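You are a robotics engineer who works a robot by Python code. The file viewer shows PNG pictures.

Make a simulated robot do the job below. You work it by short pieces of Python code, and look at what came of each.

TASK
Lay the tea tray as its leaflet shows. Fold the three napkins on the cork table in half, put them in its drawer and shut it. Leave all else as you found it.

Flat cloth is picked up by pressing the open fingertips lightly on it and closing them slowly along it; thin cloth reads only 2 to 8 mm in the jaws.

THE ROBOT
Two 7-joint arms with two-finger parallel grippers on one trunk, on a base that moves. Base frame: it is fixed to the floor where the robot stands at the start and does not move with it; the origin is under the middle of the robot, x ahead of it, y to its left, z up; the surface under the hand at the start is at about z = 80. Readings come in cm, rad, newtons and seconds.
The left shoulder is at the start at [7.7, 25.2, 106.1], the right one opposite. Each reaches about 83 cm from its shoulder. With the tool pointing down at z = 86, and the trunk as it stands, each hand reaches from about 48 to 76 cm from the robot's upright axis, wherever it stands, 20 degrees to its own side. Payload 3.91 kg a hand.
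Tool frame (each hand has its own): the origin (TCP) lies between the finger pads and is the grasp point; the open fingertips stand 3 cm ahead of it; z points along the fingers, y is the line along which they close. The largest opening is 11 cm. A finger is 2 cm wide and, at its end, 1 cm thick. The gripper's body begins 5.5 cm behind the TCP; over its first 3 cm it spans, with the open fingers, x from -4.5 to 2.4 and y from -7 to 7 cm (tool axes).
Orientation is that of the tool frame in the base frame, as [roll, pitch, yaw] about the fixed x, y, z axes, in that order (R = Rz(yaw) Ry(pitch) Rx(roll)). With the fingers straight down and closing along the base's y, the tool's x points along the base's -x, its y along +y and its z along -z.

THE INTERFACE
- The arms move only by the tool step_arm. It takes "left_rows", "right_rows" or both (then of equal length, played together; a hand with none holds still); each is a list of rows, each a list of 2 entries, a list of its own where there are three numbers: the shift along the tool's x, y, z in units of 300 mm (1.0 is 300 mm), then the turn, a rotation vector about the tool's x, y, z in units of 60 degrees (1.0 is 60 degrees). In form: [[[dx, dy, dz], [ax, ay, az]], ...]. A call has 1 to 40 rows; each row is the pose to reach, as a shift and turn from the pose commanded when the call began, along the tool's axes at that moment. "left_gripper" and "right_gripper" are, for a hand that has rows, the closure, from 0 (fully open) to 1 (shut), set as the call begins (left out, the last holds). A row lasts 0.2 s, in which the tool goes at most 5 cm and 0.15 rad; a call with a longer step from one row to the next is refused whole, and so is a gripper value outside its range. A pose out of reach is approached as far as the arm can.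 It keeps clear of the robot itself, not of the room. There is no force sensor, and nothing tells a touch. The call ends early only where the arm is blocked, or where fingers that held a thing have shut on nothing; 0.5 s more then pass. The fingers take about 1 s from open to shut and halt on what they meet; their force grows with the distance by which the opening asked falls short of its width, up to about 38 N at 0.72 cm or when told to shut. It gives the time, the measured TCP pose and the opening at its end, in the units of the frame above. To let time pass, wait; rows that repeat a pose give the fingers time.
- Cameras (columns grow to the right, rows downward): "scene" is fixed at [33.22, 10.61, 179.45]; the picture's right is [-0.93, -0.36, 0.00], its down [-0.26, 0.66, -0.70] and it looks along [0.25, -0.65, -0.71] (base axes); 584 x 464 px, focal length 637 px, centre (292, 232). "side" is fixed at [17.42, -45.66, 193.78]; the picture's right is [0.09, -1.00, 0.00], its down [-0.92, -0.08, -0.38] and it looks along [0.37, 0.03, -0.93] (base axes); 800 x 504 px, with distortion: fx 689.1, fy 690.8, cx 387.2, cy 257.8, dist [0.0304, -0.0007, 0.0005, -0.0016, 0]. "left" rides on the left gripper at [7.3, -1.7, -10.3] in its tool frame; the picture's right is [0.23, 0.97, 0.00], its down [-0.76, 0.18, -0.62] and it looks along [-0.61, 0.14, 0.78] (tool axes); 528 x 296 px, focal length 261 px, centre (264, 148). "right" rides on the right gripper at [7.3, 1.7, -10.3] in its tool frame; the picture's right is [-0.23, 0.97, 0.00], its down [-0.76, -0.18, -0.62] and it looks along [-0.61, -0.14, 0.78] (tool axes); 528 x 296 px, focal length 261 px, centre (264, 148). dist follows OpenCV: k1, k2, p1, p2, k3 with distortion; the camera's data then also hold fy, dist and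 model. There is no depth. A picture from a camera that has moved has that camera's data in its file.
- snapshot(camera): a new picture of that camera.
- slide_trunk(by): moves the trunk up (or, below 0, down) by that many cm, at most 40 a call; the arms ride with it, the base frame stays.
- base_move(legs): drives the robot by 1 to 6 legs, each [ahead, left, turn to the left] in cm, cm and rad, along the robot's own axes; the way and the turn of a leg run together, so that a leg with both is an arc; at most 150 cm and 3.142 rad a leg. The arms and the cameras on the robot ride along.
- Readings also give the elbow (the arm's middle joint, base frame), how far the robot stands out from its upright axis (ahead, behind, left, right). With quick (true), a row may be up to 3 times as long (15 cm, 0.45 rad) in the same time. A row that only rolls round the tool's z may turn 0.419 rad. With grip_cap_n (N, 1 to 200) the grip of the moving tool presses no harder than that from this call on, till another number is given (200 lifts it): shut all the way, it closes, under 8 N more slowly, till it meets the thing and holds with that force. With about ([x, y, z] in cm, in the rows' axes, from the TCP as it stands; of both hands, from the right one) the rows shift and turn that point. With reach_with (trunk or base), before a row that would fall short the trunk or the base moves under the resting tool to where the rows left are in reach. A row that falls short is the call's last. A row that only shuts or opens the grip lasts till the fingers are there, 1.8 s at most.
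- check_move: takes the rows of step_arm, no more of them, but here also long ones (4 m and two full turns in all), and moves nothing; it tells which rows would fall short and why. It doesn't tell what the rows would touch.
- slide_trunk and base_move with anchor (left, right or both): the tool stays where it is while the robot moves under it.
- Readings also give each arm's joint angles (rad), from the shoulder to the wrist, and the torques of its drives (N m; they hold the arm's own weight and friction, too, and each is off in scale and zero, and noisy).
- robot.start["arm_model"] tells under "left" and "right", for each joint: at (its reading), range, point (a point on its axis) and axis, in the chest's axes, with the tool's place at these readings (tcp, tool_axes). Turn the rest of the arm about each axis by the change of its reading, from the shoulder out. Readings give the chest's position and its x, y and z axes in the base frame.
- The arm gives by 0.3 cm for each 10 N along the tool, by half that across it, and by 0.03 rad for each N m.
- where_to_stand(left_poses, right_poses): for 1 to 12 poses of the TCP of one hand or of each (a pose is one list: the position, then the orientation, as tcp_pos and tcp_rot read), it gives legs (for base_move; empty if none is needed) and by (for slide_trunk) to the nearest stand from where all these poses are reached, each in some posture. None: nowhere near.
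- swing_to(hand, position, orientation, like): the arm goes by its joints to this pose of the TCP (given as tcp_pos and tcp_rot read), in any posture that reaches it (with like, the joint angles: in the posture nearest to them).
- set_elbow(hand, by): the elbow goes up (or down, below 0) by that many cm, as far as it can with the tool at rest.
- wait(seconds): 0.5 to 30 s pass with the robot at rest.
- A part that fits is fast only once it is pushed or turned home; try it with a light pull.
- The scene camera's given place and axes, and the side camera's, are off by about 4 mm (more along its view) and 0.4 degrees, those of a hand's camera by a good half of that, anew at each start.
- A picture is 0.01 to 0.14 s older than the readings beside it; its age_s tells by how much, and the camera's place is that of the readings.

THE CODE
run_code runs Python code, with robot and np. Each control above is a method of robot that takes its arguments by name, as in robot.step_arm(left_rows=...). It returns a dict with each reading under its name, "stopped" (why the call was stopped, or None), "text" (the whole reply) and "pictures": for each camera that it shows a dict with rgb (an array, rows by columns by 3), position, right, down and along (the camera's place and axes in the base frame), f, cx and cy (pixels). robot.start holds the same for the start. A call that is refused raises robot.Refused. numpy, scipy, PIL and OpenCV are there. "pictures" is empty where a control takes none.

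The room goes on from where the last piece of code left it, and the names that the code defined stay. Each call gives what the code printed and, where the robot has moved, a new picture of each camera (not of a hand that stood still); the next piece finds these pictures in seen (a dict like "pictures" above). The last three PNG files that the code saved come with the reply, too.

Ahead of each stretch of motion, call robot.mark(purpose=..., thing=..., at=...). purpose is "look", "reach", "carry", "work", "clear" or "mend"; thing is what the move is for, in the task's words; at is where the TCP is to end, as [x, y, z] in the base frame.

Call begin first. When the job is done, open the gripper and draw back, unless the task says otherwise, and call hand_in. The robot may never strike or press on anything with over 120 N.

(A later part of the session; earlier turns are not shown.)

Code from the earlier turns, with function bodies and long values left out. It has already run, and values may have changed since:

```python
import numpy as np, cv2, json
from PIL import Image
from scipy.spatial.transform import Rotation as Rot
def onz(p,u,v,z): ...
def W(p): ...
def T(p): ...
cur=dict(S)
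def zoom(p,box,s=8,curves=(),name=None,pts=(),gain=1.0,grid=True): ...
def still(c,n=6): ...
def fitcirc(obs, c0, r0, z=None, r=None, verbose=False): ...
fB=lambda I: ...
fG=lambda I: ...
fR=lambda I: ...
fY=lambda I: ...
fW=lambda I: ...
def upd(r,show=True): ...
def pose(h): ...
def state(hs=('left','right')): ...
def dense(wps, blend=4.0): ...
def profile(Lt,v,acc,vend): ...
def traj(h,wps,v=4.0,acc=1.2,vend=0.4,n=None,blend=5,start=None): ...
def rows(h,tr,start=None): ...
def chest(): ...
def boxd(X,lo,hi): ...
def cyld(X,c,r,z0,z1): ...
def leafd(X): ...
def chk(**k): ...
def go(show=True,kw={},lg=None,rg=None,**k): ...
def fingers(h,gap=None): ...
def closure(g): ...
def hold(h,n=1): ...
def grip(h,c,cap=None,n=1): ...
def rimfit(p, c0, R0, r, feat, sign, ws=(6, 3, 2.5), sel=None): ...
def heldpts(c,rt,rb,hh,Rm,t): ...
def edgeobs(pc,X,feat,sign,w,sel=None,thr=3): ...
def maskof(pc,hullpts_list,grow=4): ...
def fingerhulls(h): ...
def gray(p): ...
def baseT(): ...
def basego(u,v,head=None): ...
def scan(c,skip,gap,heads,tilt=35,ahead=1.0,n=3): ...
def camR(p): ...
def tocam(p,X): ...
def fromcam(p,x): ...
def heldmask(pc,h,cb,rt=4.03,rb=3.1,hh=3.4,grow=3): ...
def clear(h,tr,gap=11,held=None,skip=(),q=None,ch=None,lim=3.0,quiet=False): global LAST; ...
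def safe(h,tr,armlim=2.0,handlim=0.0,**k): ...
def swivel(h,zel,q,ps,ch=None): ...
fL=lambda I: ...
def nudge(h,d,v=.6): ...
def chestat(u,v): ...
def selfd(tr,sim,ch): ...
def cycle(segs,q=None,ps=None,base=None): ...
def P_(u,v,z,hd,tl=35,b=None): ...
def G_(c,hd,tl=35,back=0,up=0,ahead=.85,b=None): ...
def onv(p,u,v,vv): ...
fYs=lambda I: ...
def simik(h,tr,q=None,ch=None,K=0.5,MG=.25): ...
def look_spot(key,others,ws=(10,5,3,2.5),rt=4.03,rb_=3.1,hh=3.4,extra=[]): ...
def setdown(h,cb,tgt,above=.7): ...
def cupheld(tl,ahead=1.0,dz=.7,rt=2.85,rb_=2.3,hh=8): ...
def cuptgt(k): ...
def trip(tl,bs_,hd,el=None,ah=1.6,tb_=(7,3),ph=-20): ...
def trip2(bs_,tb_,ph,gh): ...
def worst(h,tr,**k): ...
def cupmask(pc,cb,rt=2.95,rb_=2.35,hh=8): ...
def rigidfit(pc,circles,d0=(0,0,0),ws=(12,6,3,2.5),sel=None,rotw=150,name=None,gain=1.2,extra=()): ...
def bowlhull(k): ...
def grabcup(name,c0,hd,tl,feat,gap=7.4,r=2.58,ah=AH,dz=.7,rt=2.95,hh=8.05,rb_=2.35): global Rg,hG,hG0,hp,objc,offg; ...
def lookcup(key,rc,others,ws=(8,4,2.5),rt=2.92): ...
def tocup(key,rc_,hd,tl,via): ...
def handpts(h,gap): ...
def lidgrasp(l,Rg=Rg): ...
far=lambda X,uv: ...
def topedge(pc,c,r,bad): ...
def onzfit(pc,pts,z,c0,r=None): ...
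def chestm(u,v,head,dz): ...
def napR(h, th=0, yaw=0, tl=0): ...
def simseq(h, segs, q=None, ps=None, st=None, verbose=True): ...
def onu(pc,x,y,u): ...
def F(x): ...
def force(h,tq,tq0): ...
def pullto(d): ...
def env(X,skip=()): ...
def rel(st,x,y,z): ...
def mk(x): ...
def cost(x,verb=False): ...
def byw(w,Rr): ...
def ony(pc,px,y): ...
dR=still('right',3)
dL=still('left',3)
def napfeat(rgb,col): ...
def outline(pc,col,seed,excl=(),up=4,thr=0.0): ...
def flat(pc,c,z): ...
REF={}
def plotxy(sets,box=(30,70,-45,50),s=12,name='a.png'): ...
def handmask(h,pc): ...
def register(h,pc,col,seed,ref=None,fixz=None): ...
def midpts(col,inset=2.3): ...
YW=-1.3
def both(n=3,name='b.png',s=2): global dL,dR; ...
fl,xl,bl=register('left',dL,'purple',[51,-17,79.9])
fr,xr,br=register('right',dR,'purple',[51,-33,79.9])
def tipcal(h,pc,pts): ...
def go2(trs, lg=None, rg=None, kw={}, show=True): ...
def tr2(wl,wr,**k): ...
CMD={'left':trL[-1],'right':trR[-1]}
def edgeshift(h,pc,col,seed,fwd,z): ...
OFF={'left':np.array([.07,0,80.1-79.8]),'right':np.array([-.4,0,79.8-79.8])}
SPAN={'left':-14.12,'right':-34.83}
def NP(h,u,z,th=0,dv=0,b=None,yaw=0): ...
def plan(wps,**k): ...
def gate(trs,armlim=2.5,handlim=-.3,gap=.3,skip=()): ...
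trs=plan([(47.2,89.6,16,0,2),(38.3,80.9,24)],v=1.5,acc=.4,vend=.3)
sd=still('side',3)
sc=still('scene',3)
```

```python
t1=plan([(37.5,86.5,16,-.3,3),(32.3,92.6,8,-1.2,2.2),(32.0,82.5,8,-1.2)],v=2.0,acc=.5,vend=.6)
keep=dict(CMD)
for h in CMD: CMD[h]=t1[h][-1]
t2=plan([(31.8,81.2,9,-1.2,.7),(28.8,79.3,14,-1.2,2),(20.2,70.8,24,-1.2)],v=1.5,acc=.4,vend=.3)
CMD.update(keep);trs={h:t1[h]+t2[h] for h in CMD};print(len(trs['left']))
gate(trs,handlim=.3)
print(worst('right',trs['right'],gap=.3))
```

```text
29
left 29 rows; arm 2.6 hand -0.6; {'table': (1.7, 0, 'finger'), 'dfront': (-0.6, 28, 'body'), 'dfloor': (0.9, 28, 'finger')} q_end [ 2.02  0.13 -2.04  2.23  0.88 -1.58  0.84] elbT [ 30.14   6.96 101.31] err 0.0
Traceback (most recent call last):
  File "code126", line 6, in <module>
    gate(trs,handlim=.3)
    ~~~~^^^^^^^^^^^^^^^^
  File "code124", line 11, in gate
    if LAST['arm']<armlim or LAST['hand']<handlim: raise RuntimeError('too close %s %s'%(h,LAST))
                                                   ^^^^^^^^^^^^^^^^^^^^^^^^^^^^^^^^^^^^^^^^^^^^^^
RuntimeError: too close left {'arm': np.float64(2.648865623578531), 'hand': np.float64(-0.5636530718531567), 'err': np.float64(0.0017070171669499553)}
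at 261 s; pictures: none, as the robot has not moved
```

```python
def chain(*parts):
    keep=dict(CMD);out={h:[] for h in CMD}
    for wps,k in parts:
        t=plan(wps,**k)
        for h in CMD: out[h]+=t[h];CMD[h]=t[h][-1]
    CMD.update(keep);return out
trs=chain(([(37.5,86.5,16,-.3,3),(32.6,92.6,6,-1.2,2.2),(32.3,82.5,4,-1.2)],dict(v=2.0,acc=.5,vend=.6)),([(32.1,81.2,5,-1.2,.7),(29.2,79.3,9,-1.2,2),(20.8,70.9,14,-1.2)],dict(v=1.5,acc=.4,vend=.3)))
gate(trs,handlim=.6);w=worst('right',trs['right'],gap=.3)
assert w>2
robot.mark(purpose='carry',thing='purple napkin',at=trs['right'][-1][0].tolist())
go2(trs);both();sd=still('side',3);state()
zoom(sd,(170,400,440,504),4,[],name='a.png',gain=1.5)
```

```text
left 29 rows; arm 4.8 hand 1.2; {'table': (1.7, 0, 'finger'), 'dfront': (1.4, 28, 'body'), 'dfloor': (1.2, 28, 'finger')} q_end [ 1.98  0.24 -1.93  2.18  1.02 -1.48  0.64] elbT [ 30.26  10.6  100.52] err 0.0
right 29 rows; arm 4.3 hand 0.8; {'table': (1.4, 0, 'finger'), 'dfront': (0.8, 28, 'body'), 'dfloor': (0.9, 28, 'finger')} q_end [ 1.84  0.85 -1.81  2.36  0.86 -1.36 -0.12] elbT [  7.51 -65.2   98.79] err 0.0
    0.7 0.215 arm 4.3 [ 1.63  0.87 -1.58  2.36  0.82 -1.47 -0.22] [  5.39 -65.2   94.91]
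    0.3 0.5 arm 4.3 [ 1.88  0.84 -1.85  2.36  0.86 -1.34 -0.1 ] [  7.92 -65.12  99.55]
    0.15 0.8 arm 4.3 [ 1.89  0.84 -1.87  2.36  0.86 -1.33 -0.09] [  8.05 -65.09  99.79]
left at [ 20.2  -15.41  74.09] lag [ 0.03 -0.09  0.08] 0.007 rad gap 0.19 tq [ 9.5  0.5  4.4  1.4  0.  -0.7  0.2]
right at [ 19.6 -35.9  73.7] lag [-0.1   0.13 -0.01] 0.007 rad gap 0.22 tq [11.4  3.9  6.1  2.4 -0.3 -0.9  0. ]
left T [ 20.2  -15.41  74.09] tilt 13.7 yaw(y-axis) -89.8 gap 0.19 q [ 1.8   0.29 -1.77  2.18  0.94 -1.64  0.53] elbowT [28.85 12.4  95.51]
right T [ 19.6 -35.9  73.7] tilt 13.8 yaw(y-axis) 90.0 gap 0.22 q [ 1.64  0.87 -1.59  2.36  0.83 -1.46 -0.21] elbowT [  5.51 -65.19  95.19]
baseT [-14.3  -12.58] headT -9.8 chestT [ -8.6  -13.46 107.63] bow 32.0 [-32.8, 18.6] [46.0, 31.0, 39.0, 55.0] t 267.4
at 267 s; pictures: scene, right, left, side, b.png, a.png
```

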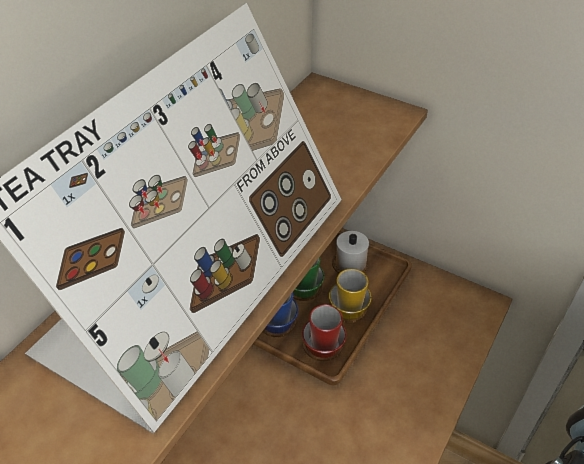

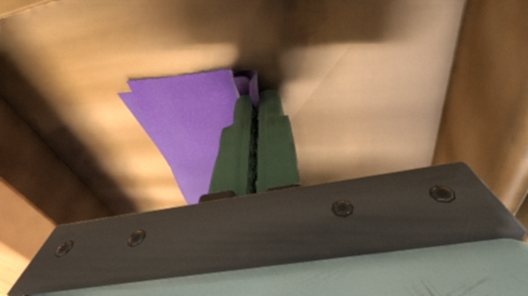

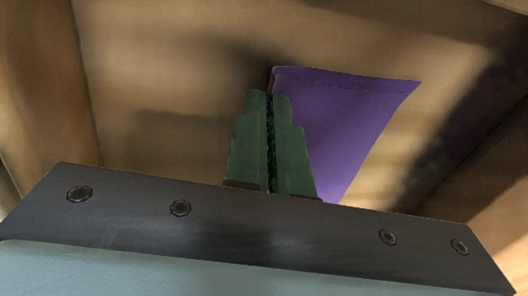

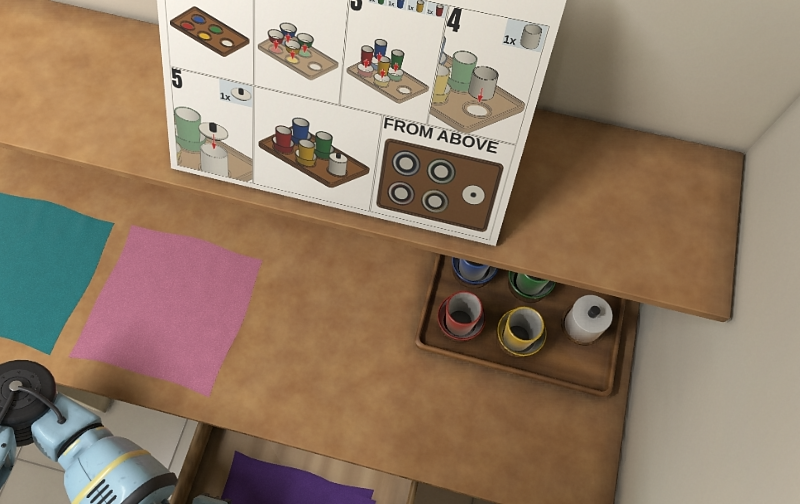

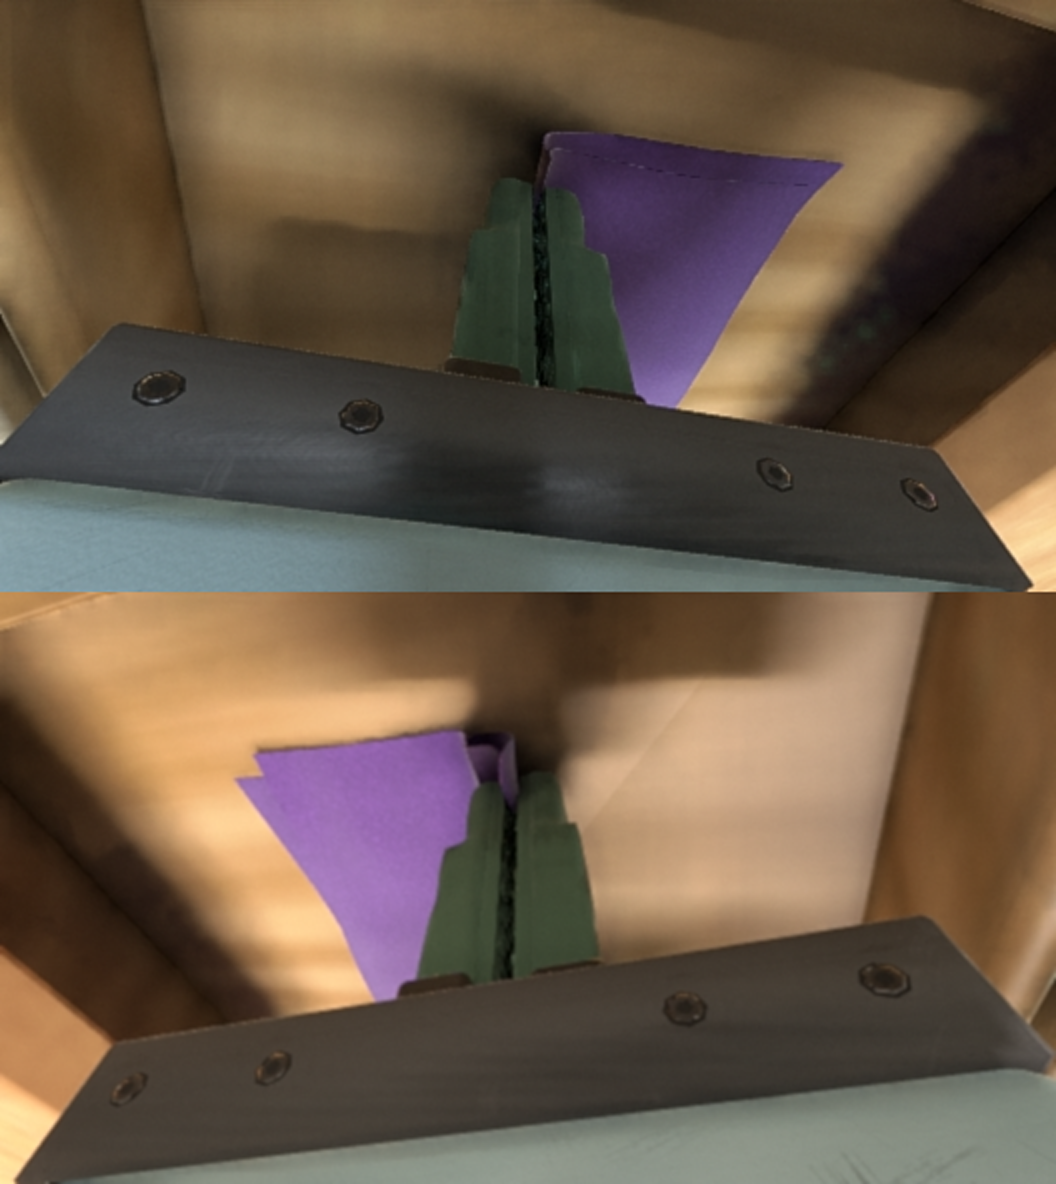

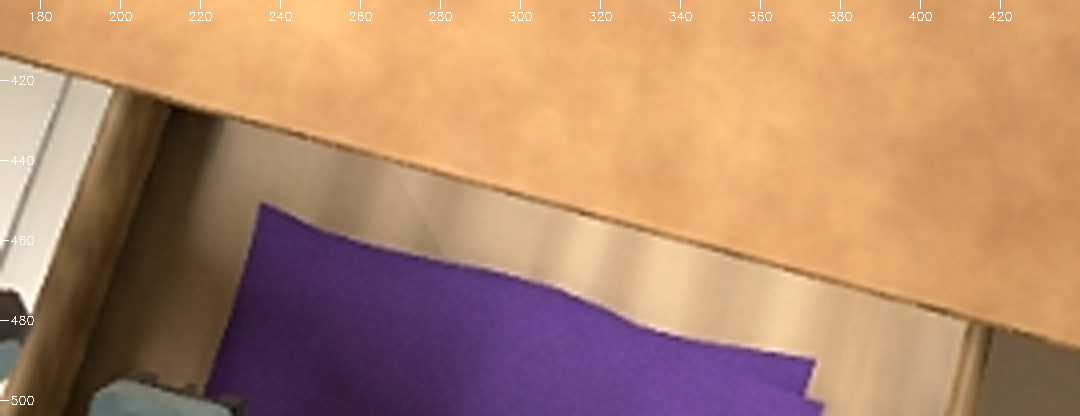

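```python
robot.mark(purpose='clear',thing='purple napkin',at=(CMD['right'][0]+[0,0,15]).tolist())
go2({h:[CMD[h]] for h in CMD},lg=closure(3.6),rg=closure(3.6));both()
Image.fromarray(np.vstack([zoom(dL,(190,40,430,150),5,[],gain=1.9),zoom(dR,(100,45,340,155),5,[],gain=1.3)])).save('a.png')
```

```text
left at [ 20.19 -15.34  74.02] lag [ 0.02 -0.02  0.01] 0.001 rad gap 3.6 tq [10.9 -0.8  6.2  1.2 -0.2 -0.3  0. ]
right at [ 19.74 -35.97  73.69] lag [ 0.04  0.06 -0.02] 0.002 rad gap 3.62 tq [11.2  1.8  6.6  2.9 -0.2 -0.1 -0. ]
at 268 s; pictures: scene, right, left, side, b.png, a.png
```

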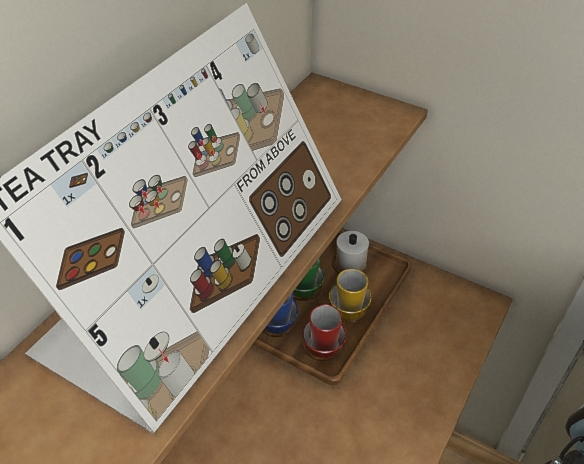

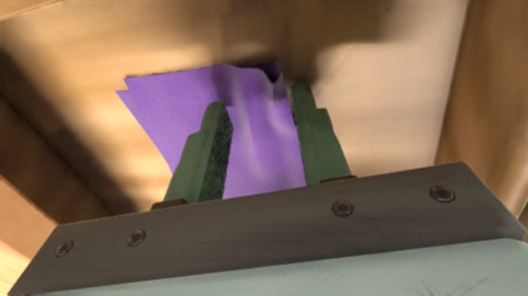

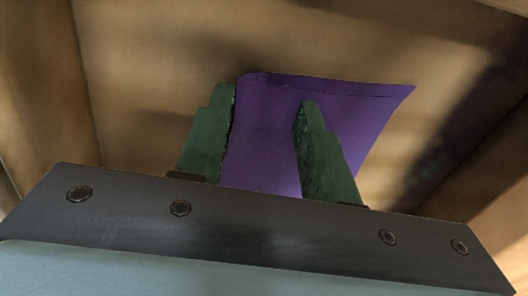

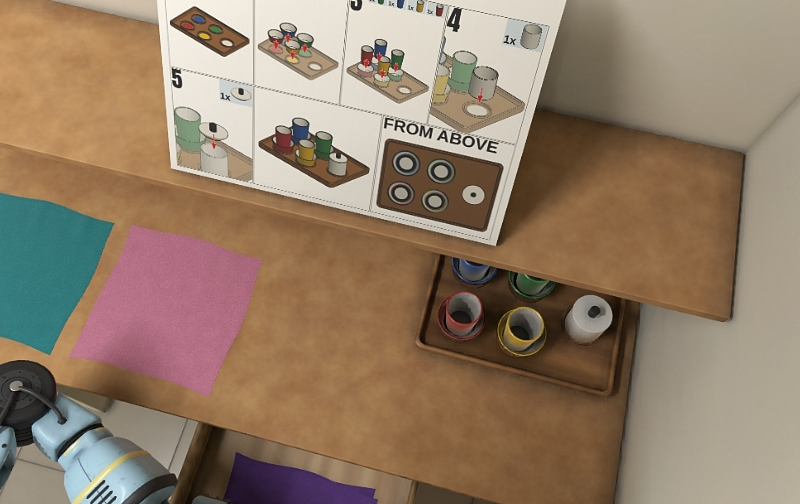

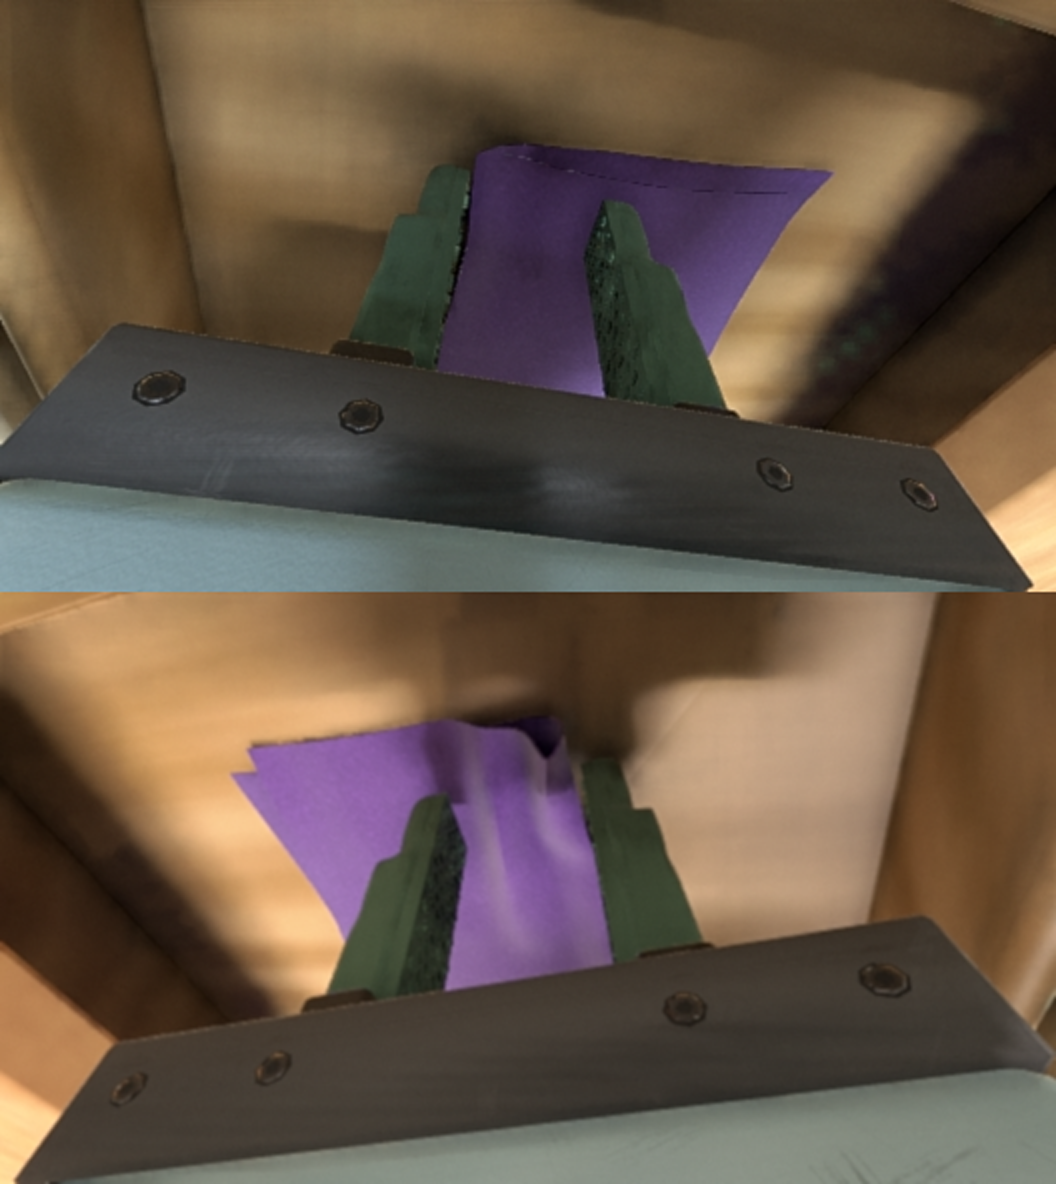

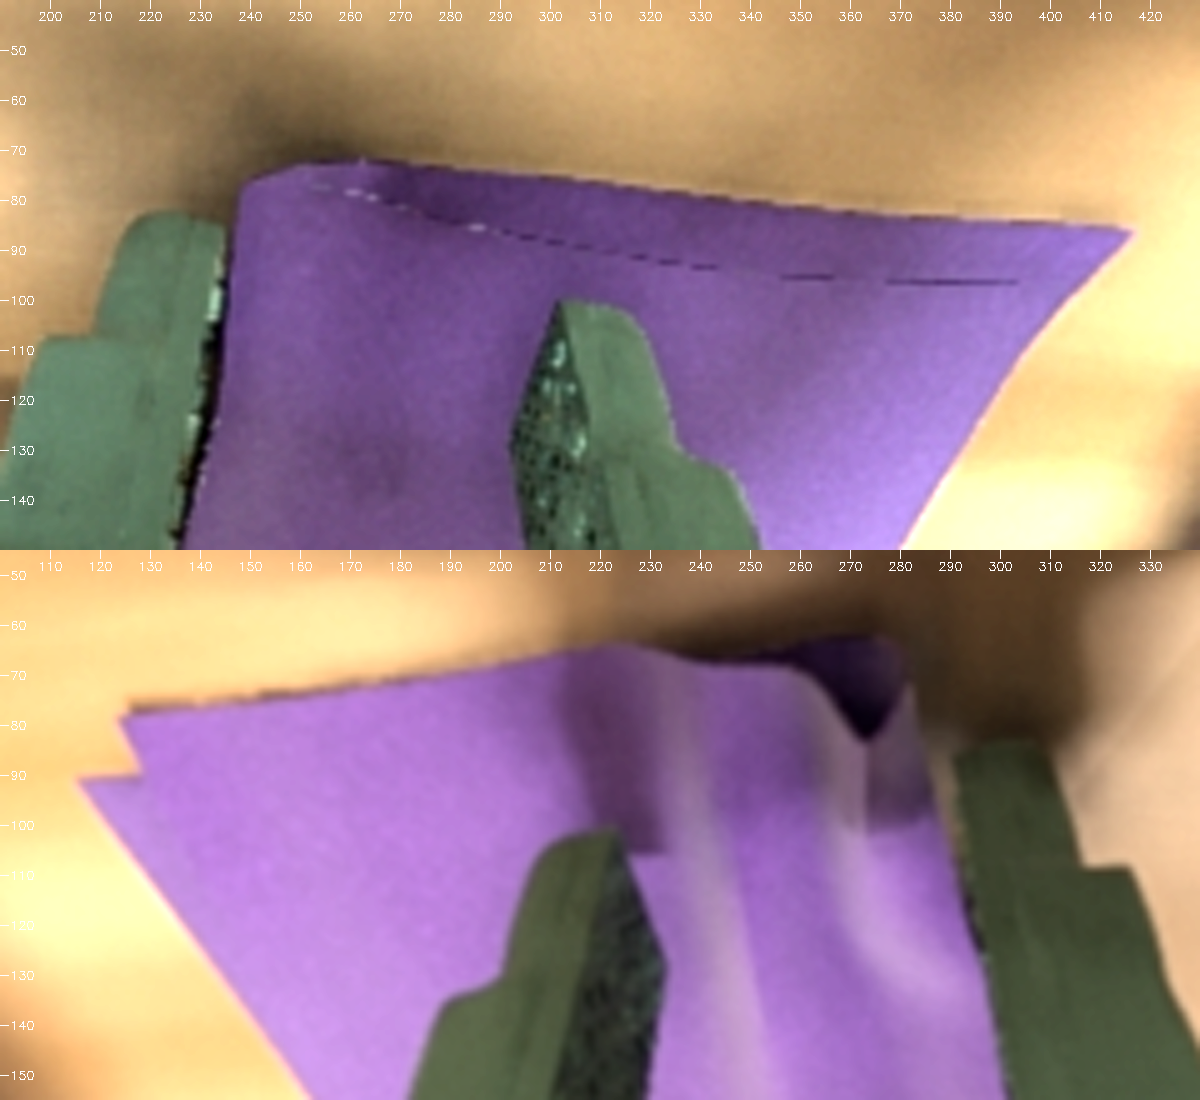

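```python
def bnow():
    (u,v),hd=baseT();return (u,v,np.degrees(hd))
def torel(st,u,v):
    a=np.radians(st[2]);d=np.array([u-st[0],v-st[1]]);return np.array([d[0]*np.cos(a)+d[1]*np.sin(a),-d[0]*np.sin(a)+d[1]*np.cos(a)])
def prepose(h,Bn,p,z,back=11):
    # pose now that the base move to Bn will turn into one `back` cm before point p
    b=bnow();x,y=torel(Bn,p[0]-back,p[1]);return (rel(b,x,y,z),napR(h,0,YW-Bn[2]+b[2]))
def base2(B):
    b0=np.array(cur['robot x, y, heading']);t0=cur['time'];r=basego(*B[:3]);b1=np.array(cur['robot x, y, heading']);print(r['stopped'],'took',round(cur['time']-t0,1))
    D=Rot.from_euler('z',b1[2]-b0[2]).as_matrix()
    for h in CMD: CMD[h]=(D@(CMD[h][0]-[*b0[:2],0])+[*b1[:2],0],D@CMD[h][1]);print(h,'cmd-meas',T(CMD[h][0]-pose(h)[0]))
    return r
B2=(-13,-2,4);pl,pr=midpts('pink');print(pl,pr)
def riseto(Bn,pl,pr,back=11):
    w={}
    for h,p in(('left',pl),('right',pr)):
        p0,R0=CMD[h];w[h]=[(p0+W([.3,0,0])+[0,0,4],R0,2),(p0+W([4,0,0])+[0,0,12],napR(h,6),5),prepose(h,Bn,p,91,back)]
    return tr2(w['left'],w['right'],v=3.6,acc=.8)
trs=riseto(B2,pl,pr);gate(trs,gap=5,handlim=.3)
robot.mark(purpose='reach',thing='pink napkin',at=W([*pr,82.6]).tolist())
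go2(trs,lg=closure(5),rg=closure(5));both();sd=still('side',3)
```

```text
[51.69 13.64] [50.99 -7.32]
left 14 rows; arm 5.5 hand 1.5; {'dfront': (2.0, 0, 'body'), 'dfloor': (1.5, 0, 'finger')} q_end [ 2.23  0.48 -1.61  1.59  1.66 -1.58 -0.56] elbT [ 29.85  18.36 109.54] err 0.0
right 14 rows; arm 4.7 hand 1.1; {'dfront': (1.4, 0, 'body'), 'dfloor': (1.1, 0, 'finger')} q_end [ 2.22  0.44 -1.59  1.65  1.65 -1.58 -0.27] elbT [ 17.62 -55.26 109.34] err 0.0
left at [ 41.53 -10.2   91.01] lag [-0.03 -0.    0.01] 0.005 rad gap 4.99 tq [14.9 -0.   7.4 -1.4 -0.1 -0.1  0.2]
right at [ 35.91 -30.37  91.02] lag [0.03 0.01 0.02] 0.002 rad gap 5.02 tq [18.2 -0.6  8.6  0.4  0.1 -0.1 -0. ]
at 271 s; pictures: scene, right, left, side, b.png
```

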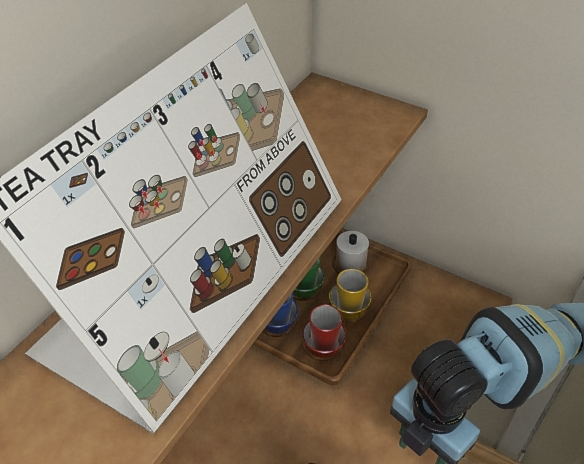

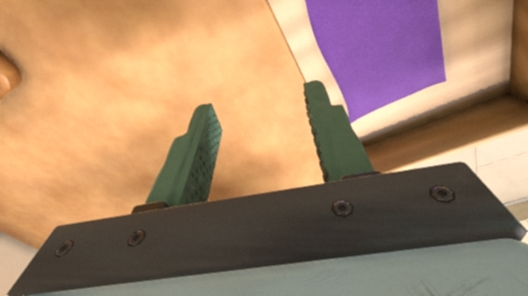

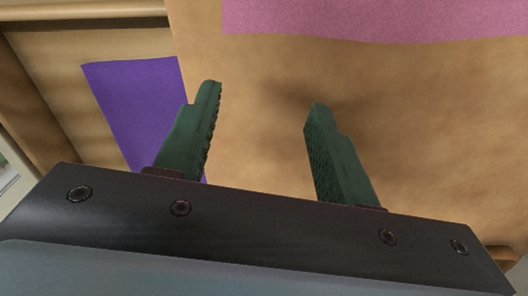

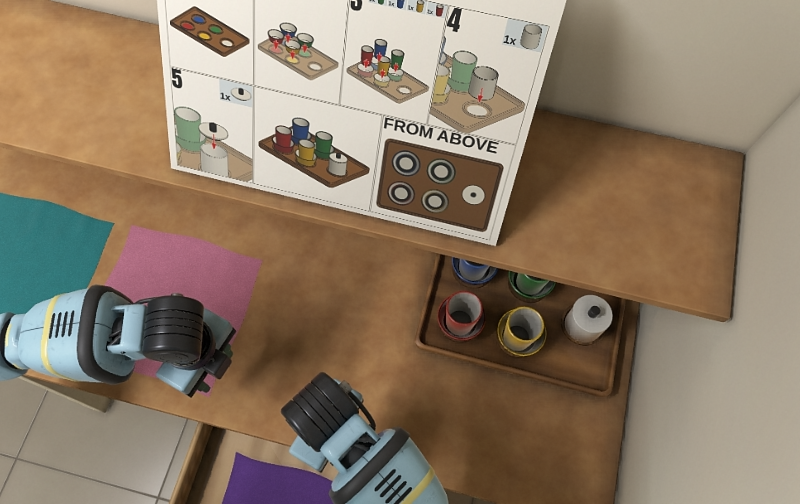

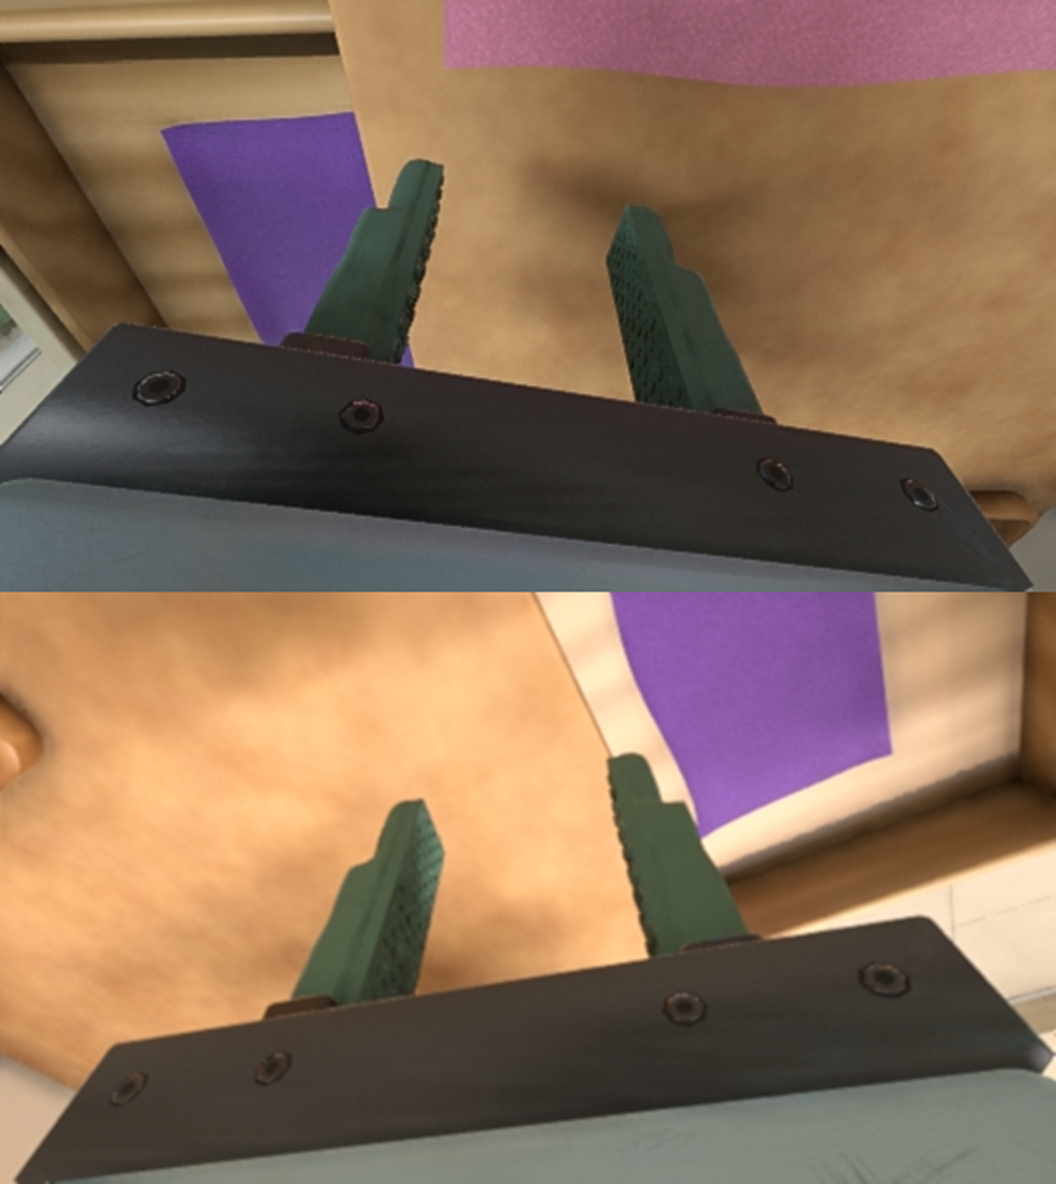

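```python
print('crease L cam',T(onz(dL,81,65,70.3)),T(onz(dL,130,172,70.3)),'R cam',T(onz(dR,446,81,70)),T(onz(dR,438,0,70)),T(onz(dR,351,122,69.8)))
base2(B2)
both()
fl,xl,bl=register('left',dL,'pink',[47,8,79.9]);fr,xr,br=register('right',dR,'pink',[47,-3,79.9])
SH=np.array([-.35,0]);RL=napR('left',0,YW);RR=napR('right',0,YW)
def hover(pl,pr):
    gl=fl(pl+SH)-[.07,0];gr=fr(pr+SH)-[.14,0]
    trs=tr2([(W([*(gl-[1.5,0]),87.5]),RL,3),(W([*gl,85.0]),RL)],[(W([*(gr-[1.5,0]),87.2]),RR,3),(W([*gr,84.7]),RR)],v=3.2,acc=.8)
    gate(trs,gap=5,handlim=1.2);go2(trs)
assert abs(xl[0])<2 and abs(xr[0])<2 and abs(xl[2]-80)<.7 and abs(xr[2]-79.8)<.7
hover(pl,pr);both()
fl,xl,bl=register('left',dL,'pink',[51,10,79.9]);fr,xr,br=register('right',dR,'pink',[51,-4,79.9])
```

```text
crease L cam [ 19.3  -13.92  70.3 ] [ 18.88 -31.88  70.3 ] R cam [ 18.53 -13.65  70.  ] [ 18.47 -23.92  70.  ] [ 30.97 -13.13  69.8 ]
left T [40.79 13.54 91.  ] tilt 0.1 yaw(y-axis) -91.5 gap 4.99 q [ 2.08  0.47 -1.39  1.59  1.53 -1.72 -0.55] elbowT [ 23.06  38.37 105.4 ]
right T [40.04 -7.42 90.99] tilt 0.1 yaw(y-axis) 88.4 gap 5.02 q [ 2.02  0.42 -1.33  1.65  1.49 -1.77 -0.27] elbowT [ 28.25 -35.35 103.88]
baseT [-13.28  -1.84] headT 3.8 chestT [ -7.16  -1.33 107.62] bow 32.0 [-32.9, 18.6] [60.0, 31.0, 45.0, 43.0] t 273.1
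None took 1.9
left cmd-meas [-0.33  0.1  -0.  ]
right cmd-meas [-0.34  0.11  0.01]
left pink du 0.19 dv 0.25 z 80.02 yaw 0.05 med 0.016 678 783
right pink du -0.55 dv 0.54 z 79.76 yaw 0.68 med 0.012 658 929
left 8 rows; arm 6.5 hand 2.3; {'table': (2.3, 7, 'finger')} q_end [ 2.1   0.23 -1.59  0.97  1.56 -1.53 -0.92] elbT [ 25.6   30.71 105.38] err 0.0
right 8 rows; arm 6.1 hand 2.0; {'table': (2.0, 7, 'finger')} q_end [ 2.09  0.25 -1.59  1.12  1.54 -1.53 -0.62] elbT [ 29.38 -29.64 105.06] err 0.0
left at [51.76 13.79 85.02] lag [ 0.31 -0.09  0.02] 0.004 rad gap 4.99 tq [16.4  0.6  5.5 -0.5 -0.1 -0.   0.2]
right at [50.42 -6.83 84.71] lag [ 0.34 -0.04  0.01] 0.005 rad gap 5.02 tq [20.7  0.   7.3  1.7 -0.1 -0.1  0. ]
left pink du 0.08 dv 0.40 z 80.06 yaw -0.06 med 0.022 816 908
right pink du -0.54 dv 0.44 z 79.74 yaw 0.84 med 0.015 843 924
at 275 s; pictures: scene, right, left, side, b.png
```

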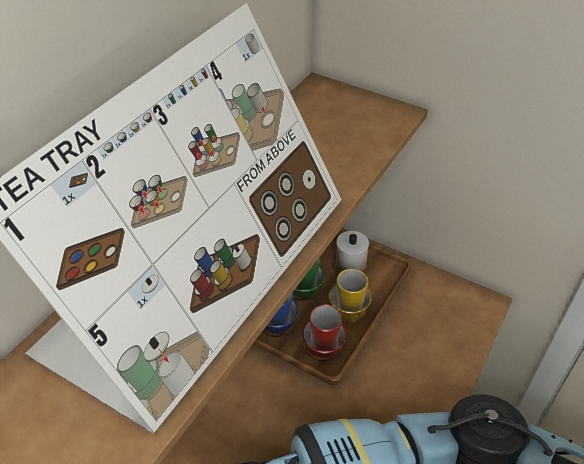

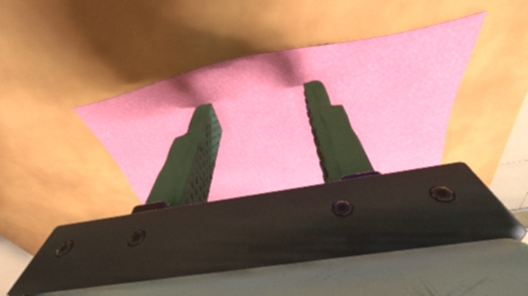

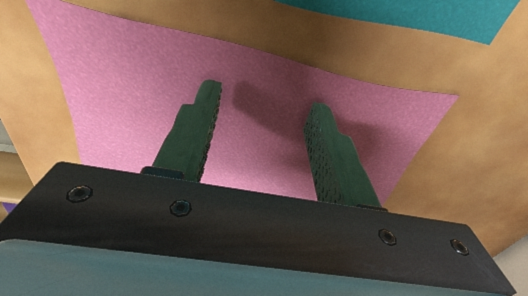

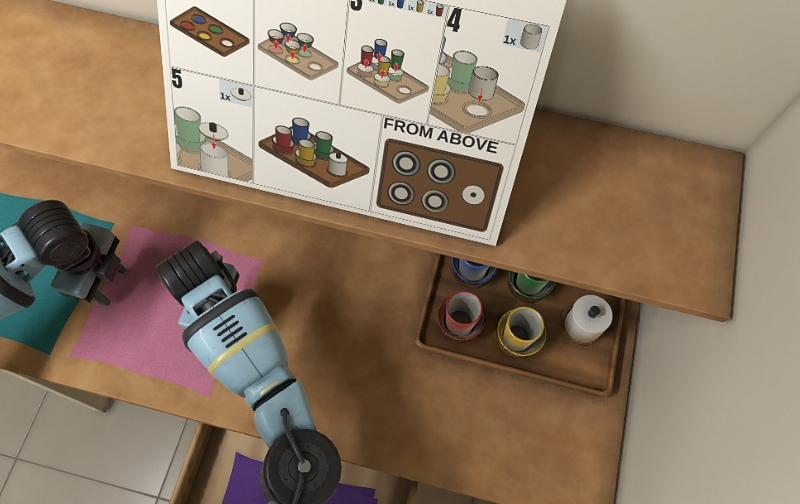

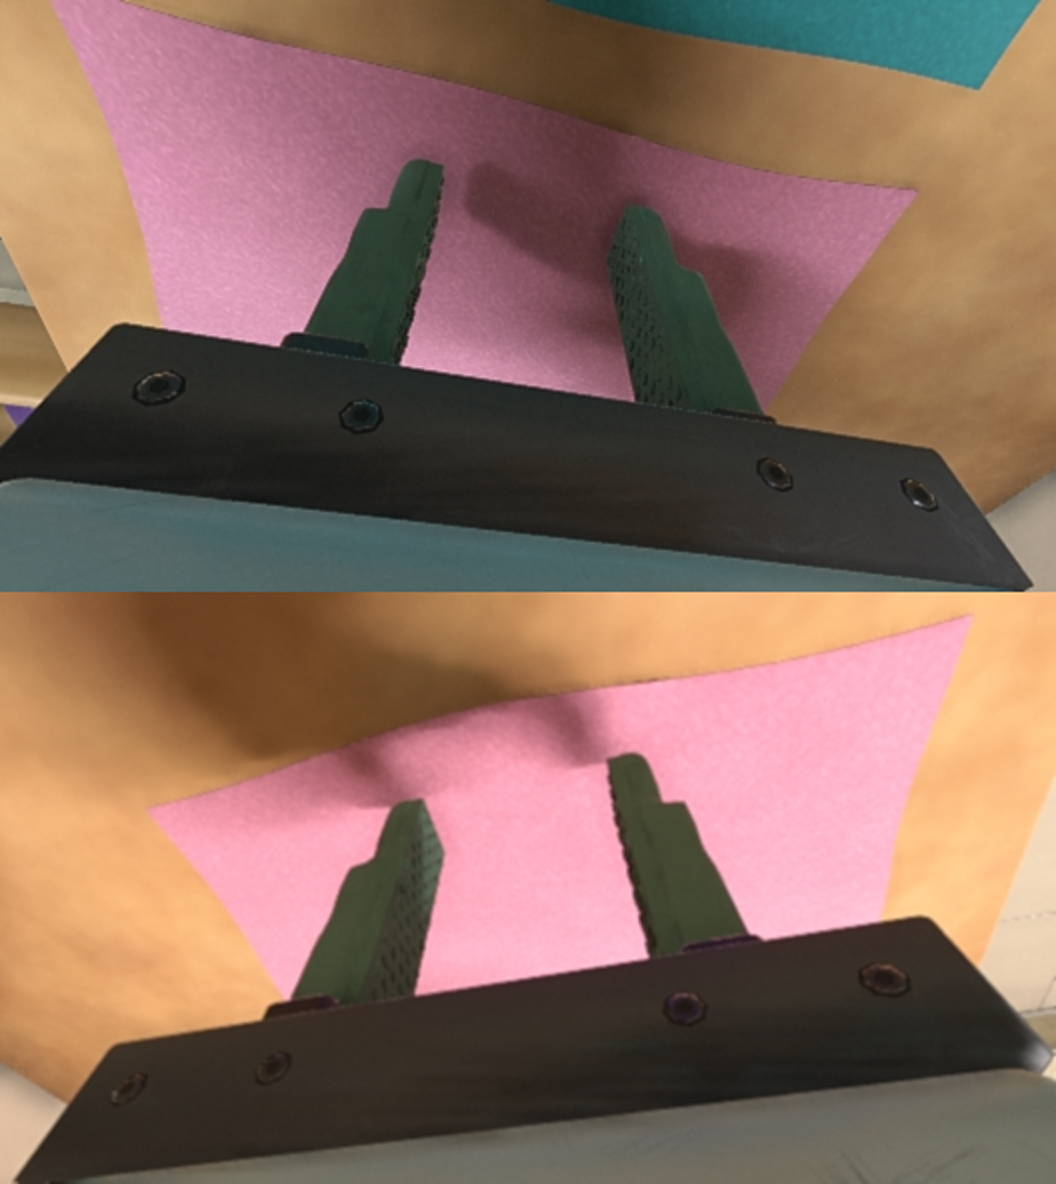

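```python
def sync():
    for h in CMD: CMD[h]=(pose(h)[0],CMD[h][1] if Rot.from_matrix(CMD[h][1].T@pose(h)[1]).magnitude()<.012 else pose(h)[1])
def press(pl,pr,name):
    gl=fl(pl+SH)-[.07,0];gr=fr(pr+SH)-[.14,0];zl=xl[2]+2.95-.19;zr=xr[2]+2.83-.19
    trs=tr2([(W([*gl,zl+1.1]),RL,.5),(W([*gl,zl]),RL)],[(W([*gr,zr+1.1]),RR,.5),(W([*gr,zr]),RR)],v=.8,vend=.2)
    go2(trs);return [T(pose(h)[0]-CMD[h][0])[2] for h in('left','right')]
def pinch(name):
    robot.mark(purpose='work',thing=name,at=CMD['right'][0].tolist())
    go2({h:[CMD[h]] for h in CMD},lg=1.0,rg=1.0,kw={'grip_cap_n':7.5})
sync();lag=press(pl,pr,'pink napkin');print(lag)
if min(lag)>.09:
    pinch('pink napkin')
both()
print('left near/far',edgeshift('left',dL,'pink',[45,10,79.9],fl,xl[2]));print('right near/far',edgeshift('right',dR,'pink',[45,-5,79.9],fr,xr[2]))
```

```text
left at [51.4  13.99 83.1 ] lag [ 0.04 -0.04  0.28] 0.004 rad gap 4.99 tq [13.8 -0.1  3.8 -1.2  0.  -0.1  0.1]
right at [50.15 -6.94 82.63] lag [ 0.03 -0.06  0.25] 0.005 rad gap 5.02 tq [18.1 -0.8  6.   1.1  0.  -0.2 -0. ]
[np.float64(0.2838095850745077), np.float64(0.25359841240820913)]
left at [51.29 13.95 83.05] lag [-0.08 -0.08  0.23] 0.005 rad gap 0.22 tq [14.4  1.2  3.8 -1.6 -0.3  0.2  0.1]
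right at [50.08 -6.83 82.65] lag [-0.04  0.05  0.27] 0.008 rad gap 0.26 tq [17.5  1.1  5.7  0.9 -0.3 -0.2  0. ]
left near/far [ 2.19 -1.03]
right near/far [ 2.3  -2.01]
at 281 s; pictures: scene, right, left, side, b.png
```

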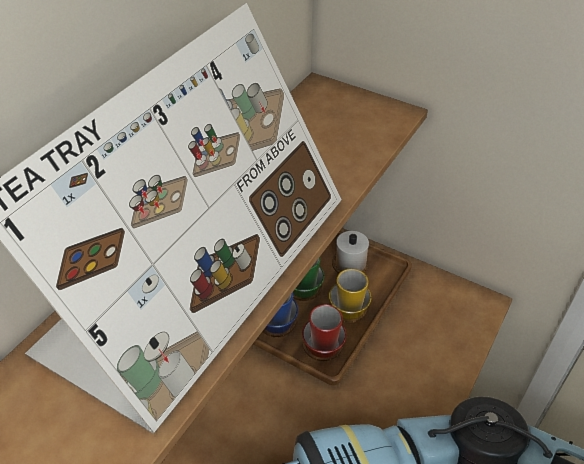

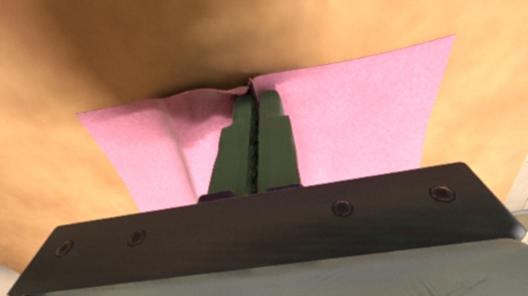

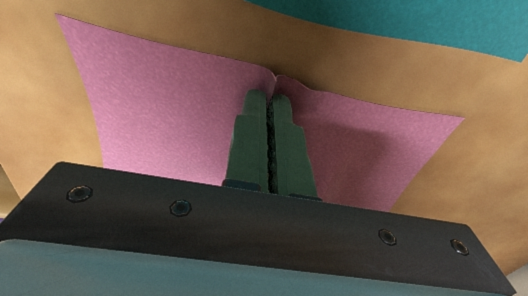

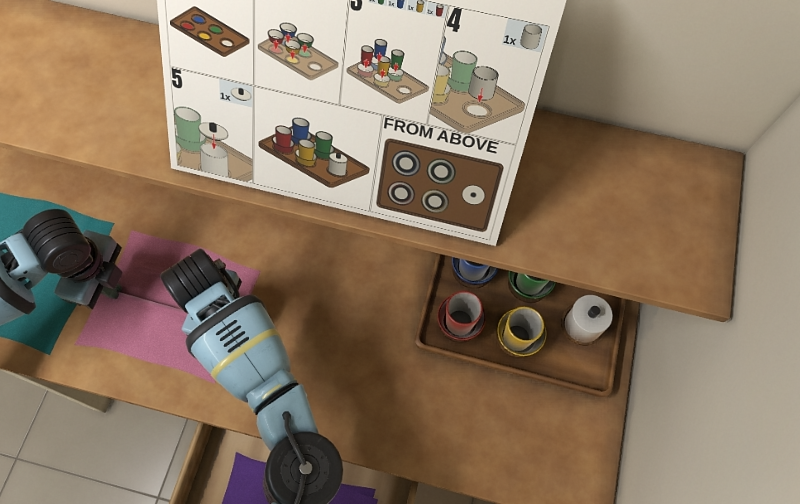

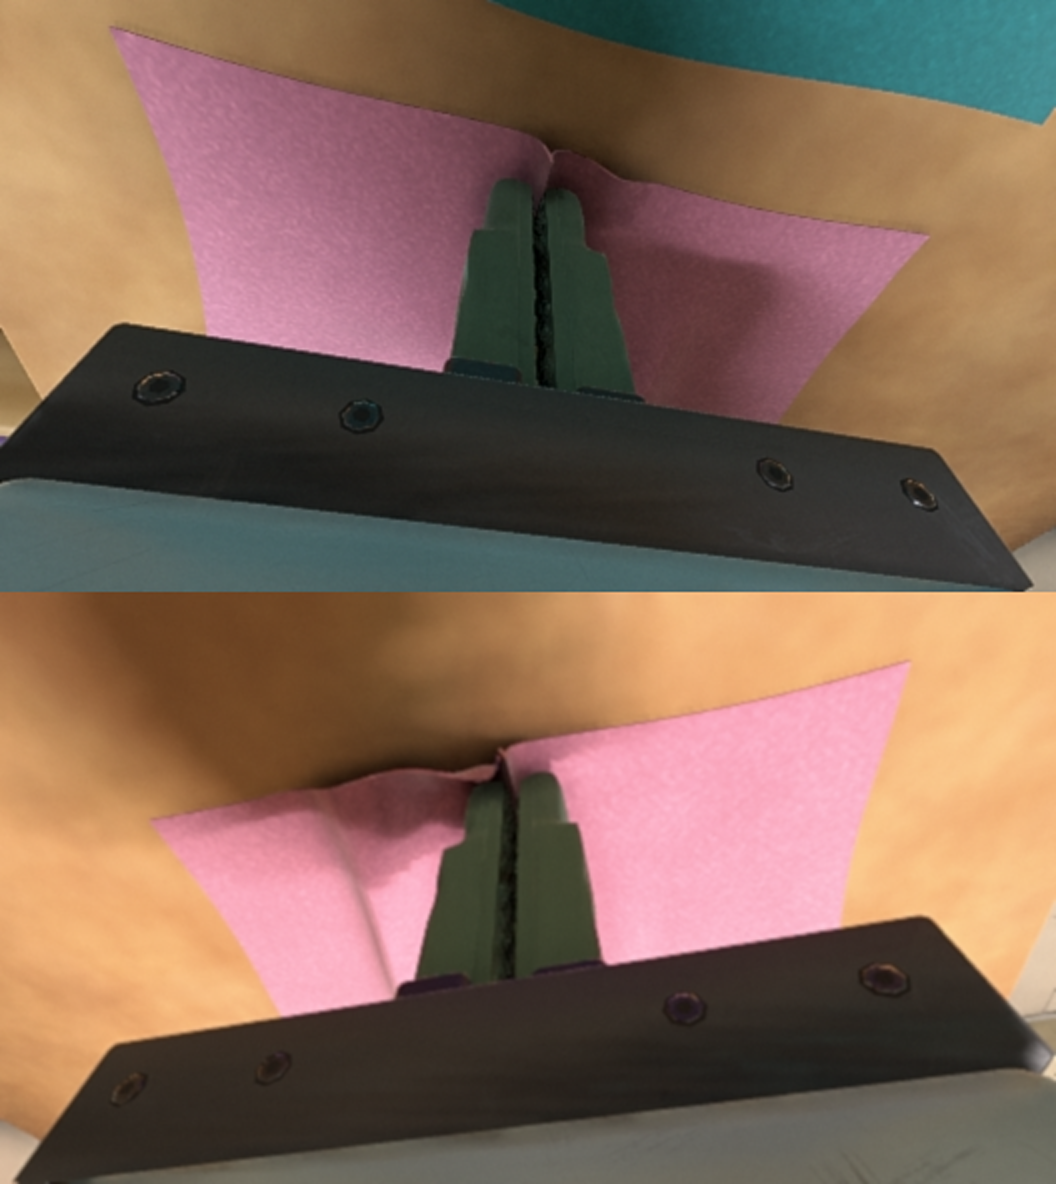

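```python
OFF={'left':np.array([.05,0,.3]),'right':np.array([-.5,0,0.])}
SPAN={h:T(CMD[h][0])[1] for h in CMD}
trs=chain(([(51.0,84,2,0,2),(50.6,92.7,14)],dict(v=1.9,acc=.4,vend=.45)),([(47.0,90.4,16,0,2),(37.8,80.9,24)],dict(v=1.6,acc=.4,vend=.3)))
gate(trs)
robot.mark(purpose='work',thing='pink napkin',at=trs['right'][-1][0].tolist())
go2(trs,kw={'grip_cap_n':25});both();sd=still('side',3)
zoom(sd,(40,250,280,450),4,[],name='a.png',gain=1.1)
```

```text
left 26 rows; arm 5.7 hand 0.8; {'table': (0.8, 0, 'finger')} q_end [ 2.02  0.65 -1.62  2.07  1.03 -1.43 -0.17] elbT [ 19.75  43.43 103.41] err 0.0
right 26 rows; arm 4.8 hand 0.3; {'table': (0.3, 0, 'finger')} q_end [ 2.08  0.49 -1.7   2.06  1.04 -1.5   0.11] elbT [ 27.5  -37.51 104.64] err 0.0
left at [36.7  13.98 83.87] lag [ 0.03 -0.06  0.02] 0.008 rad gap 0.19 tq [12.2  1.   6.4 -1.5 -0.5 -0.8  0.1]
right at [36.18 -6.84 83.57] lag [0.06 0.04 0.02] 0.004 rad gap 0.22 tq [14.7  1.9  7.6  0.9 -0.5 -0.9 -0. ]
at 286 s; pictures: scene, right, left, side, b.png, a.png
```

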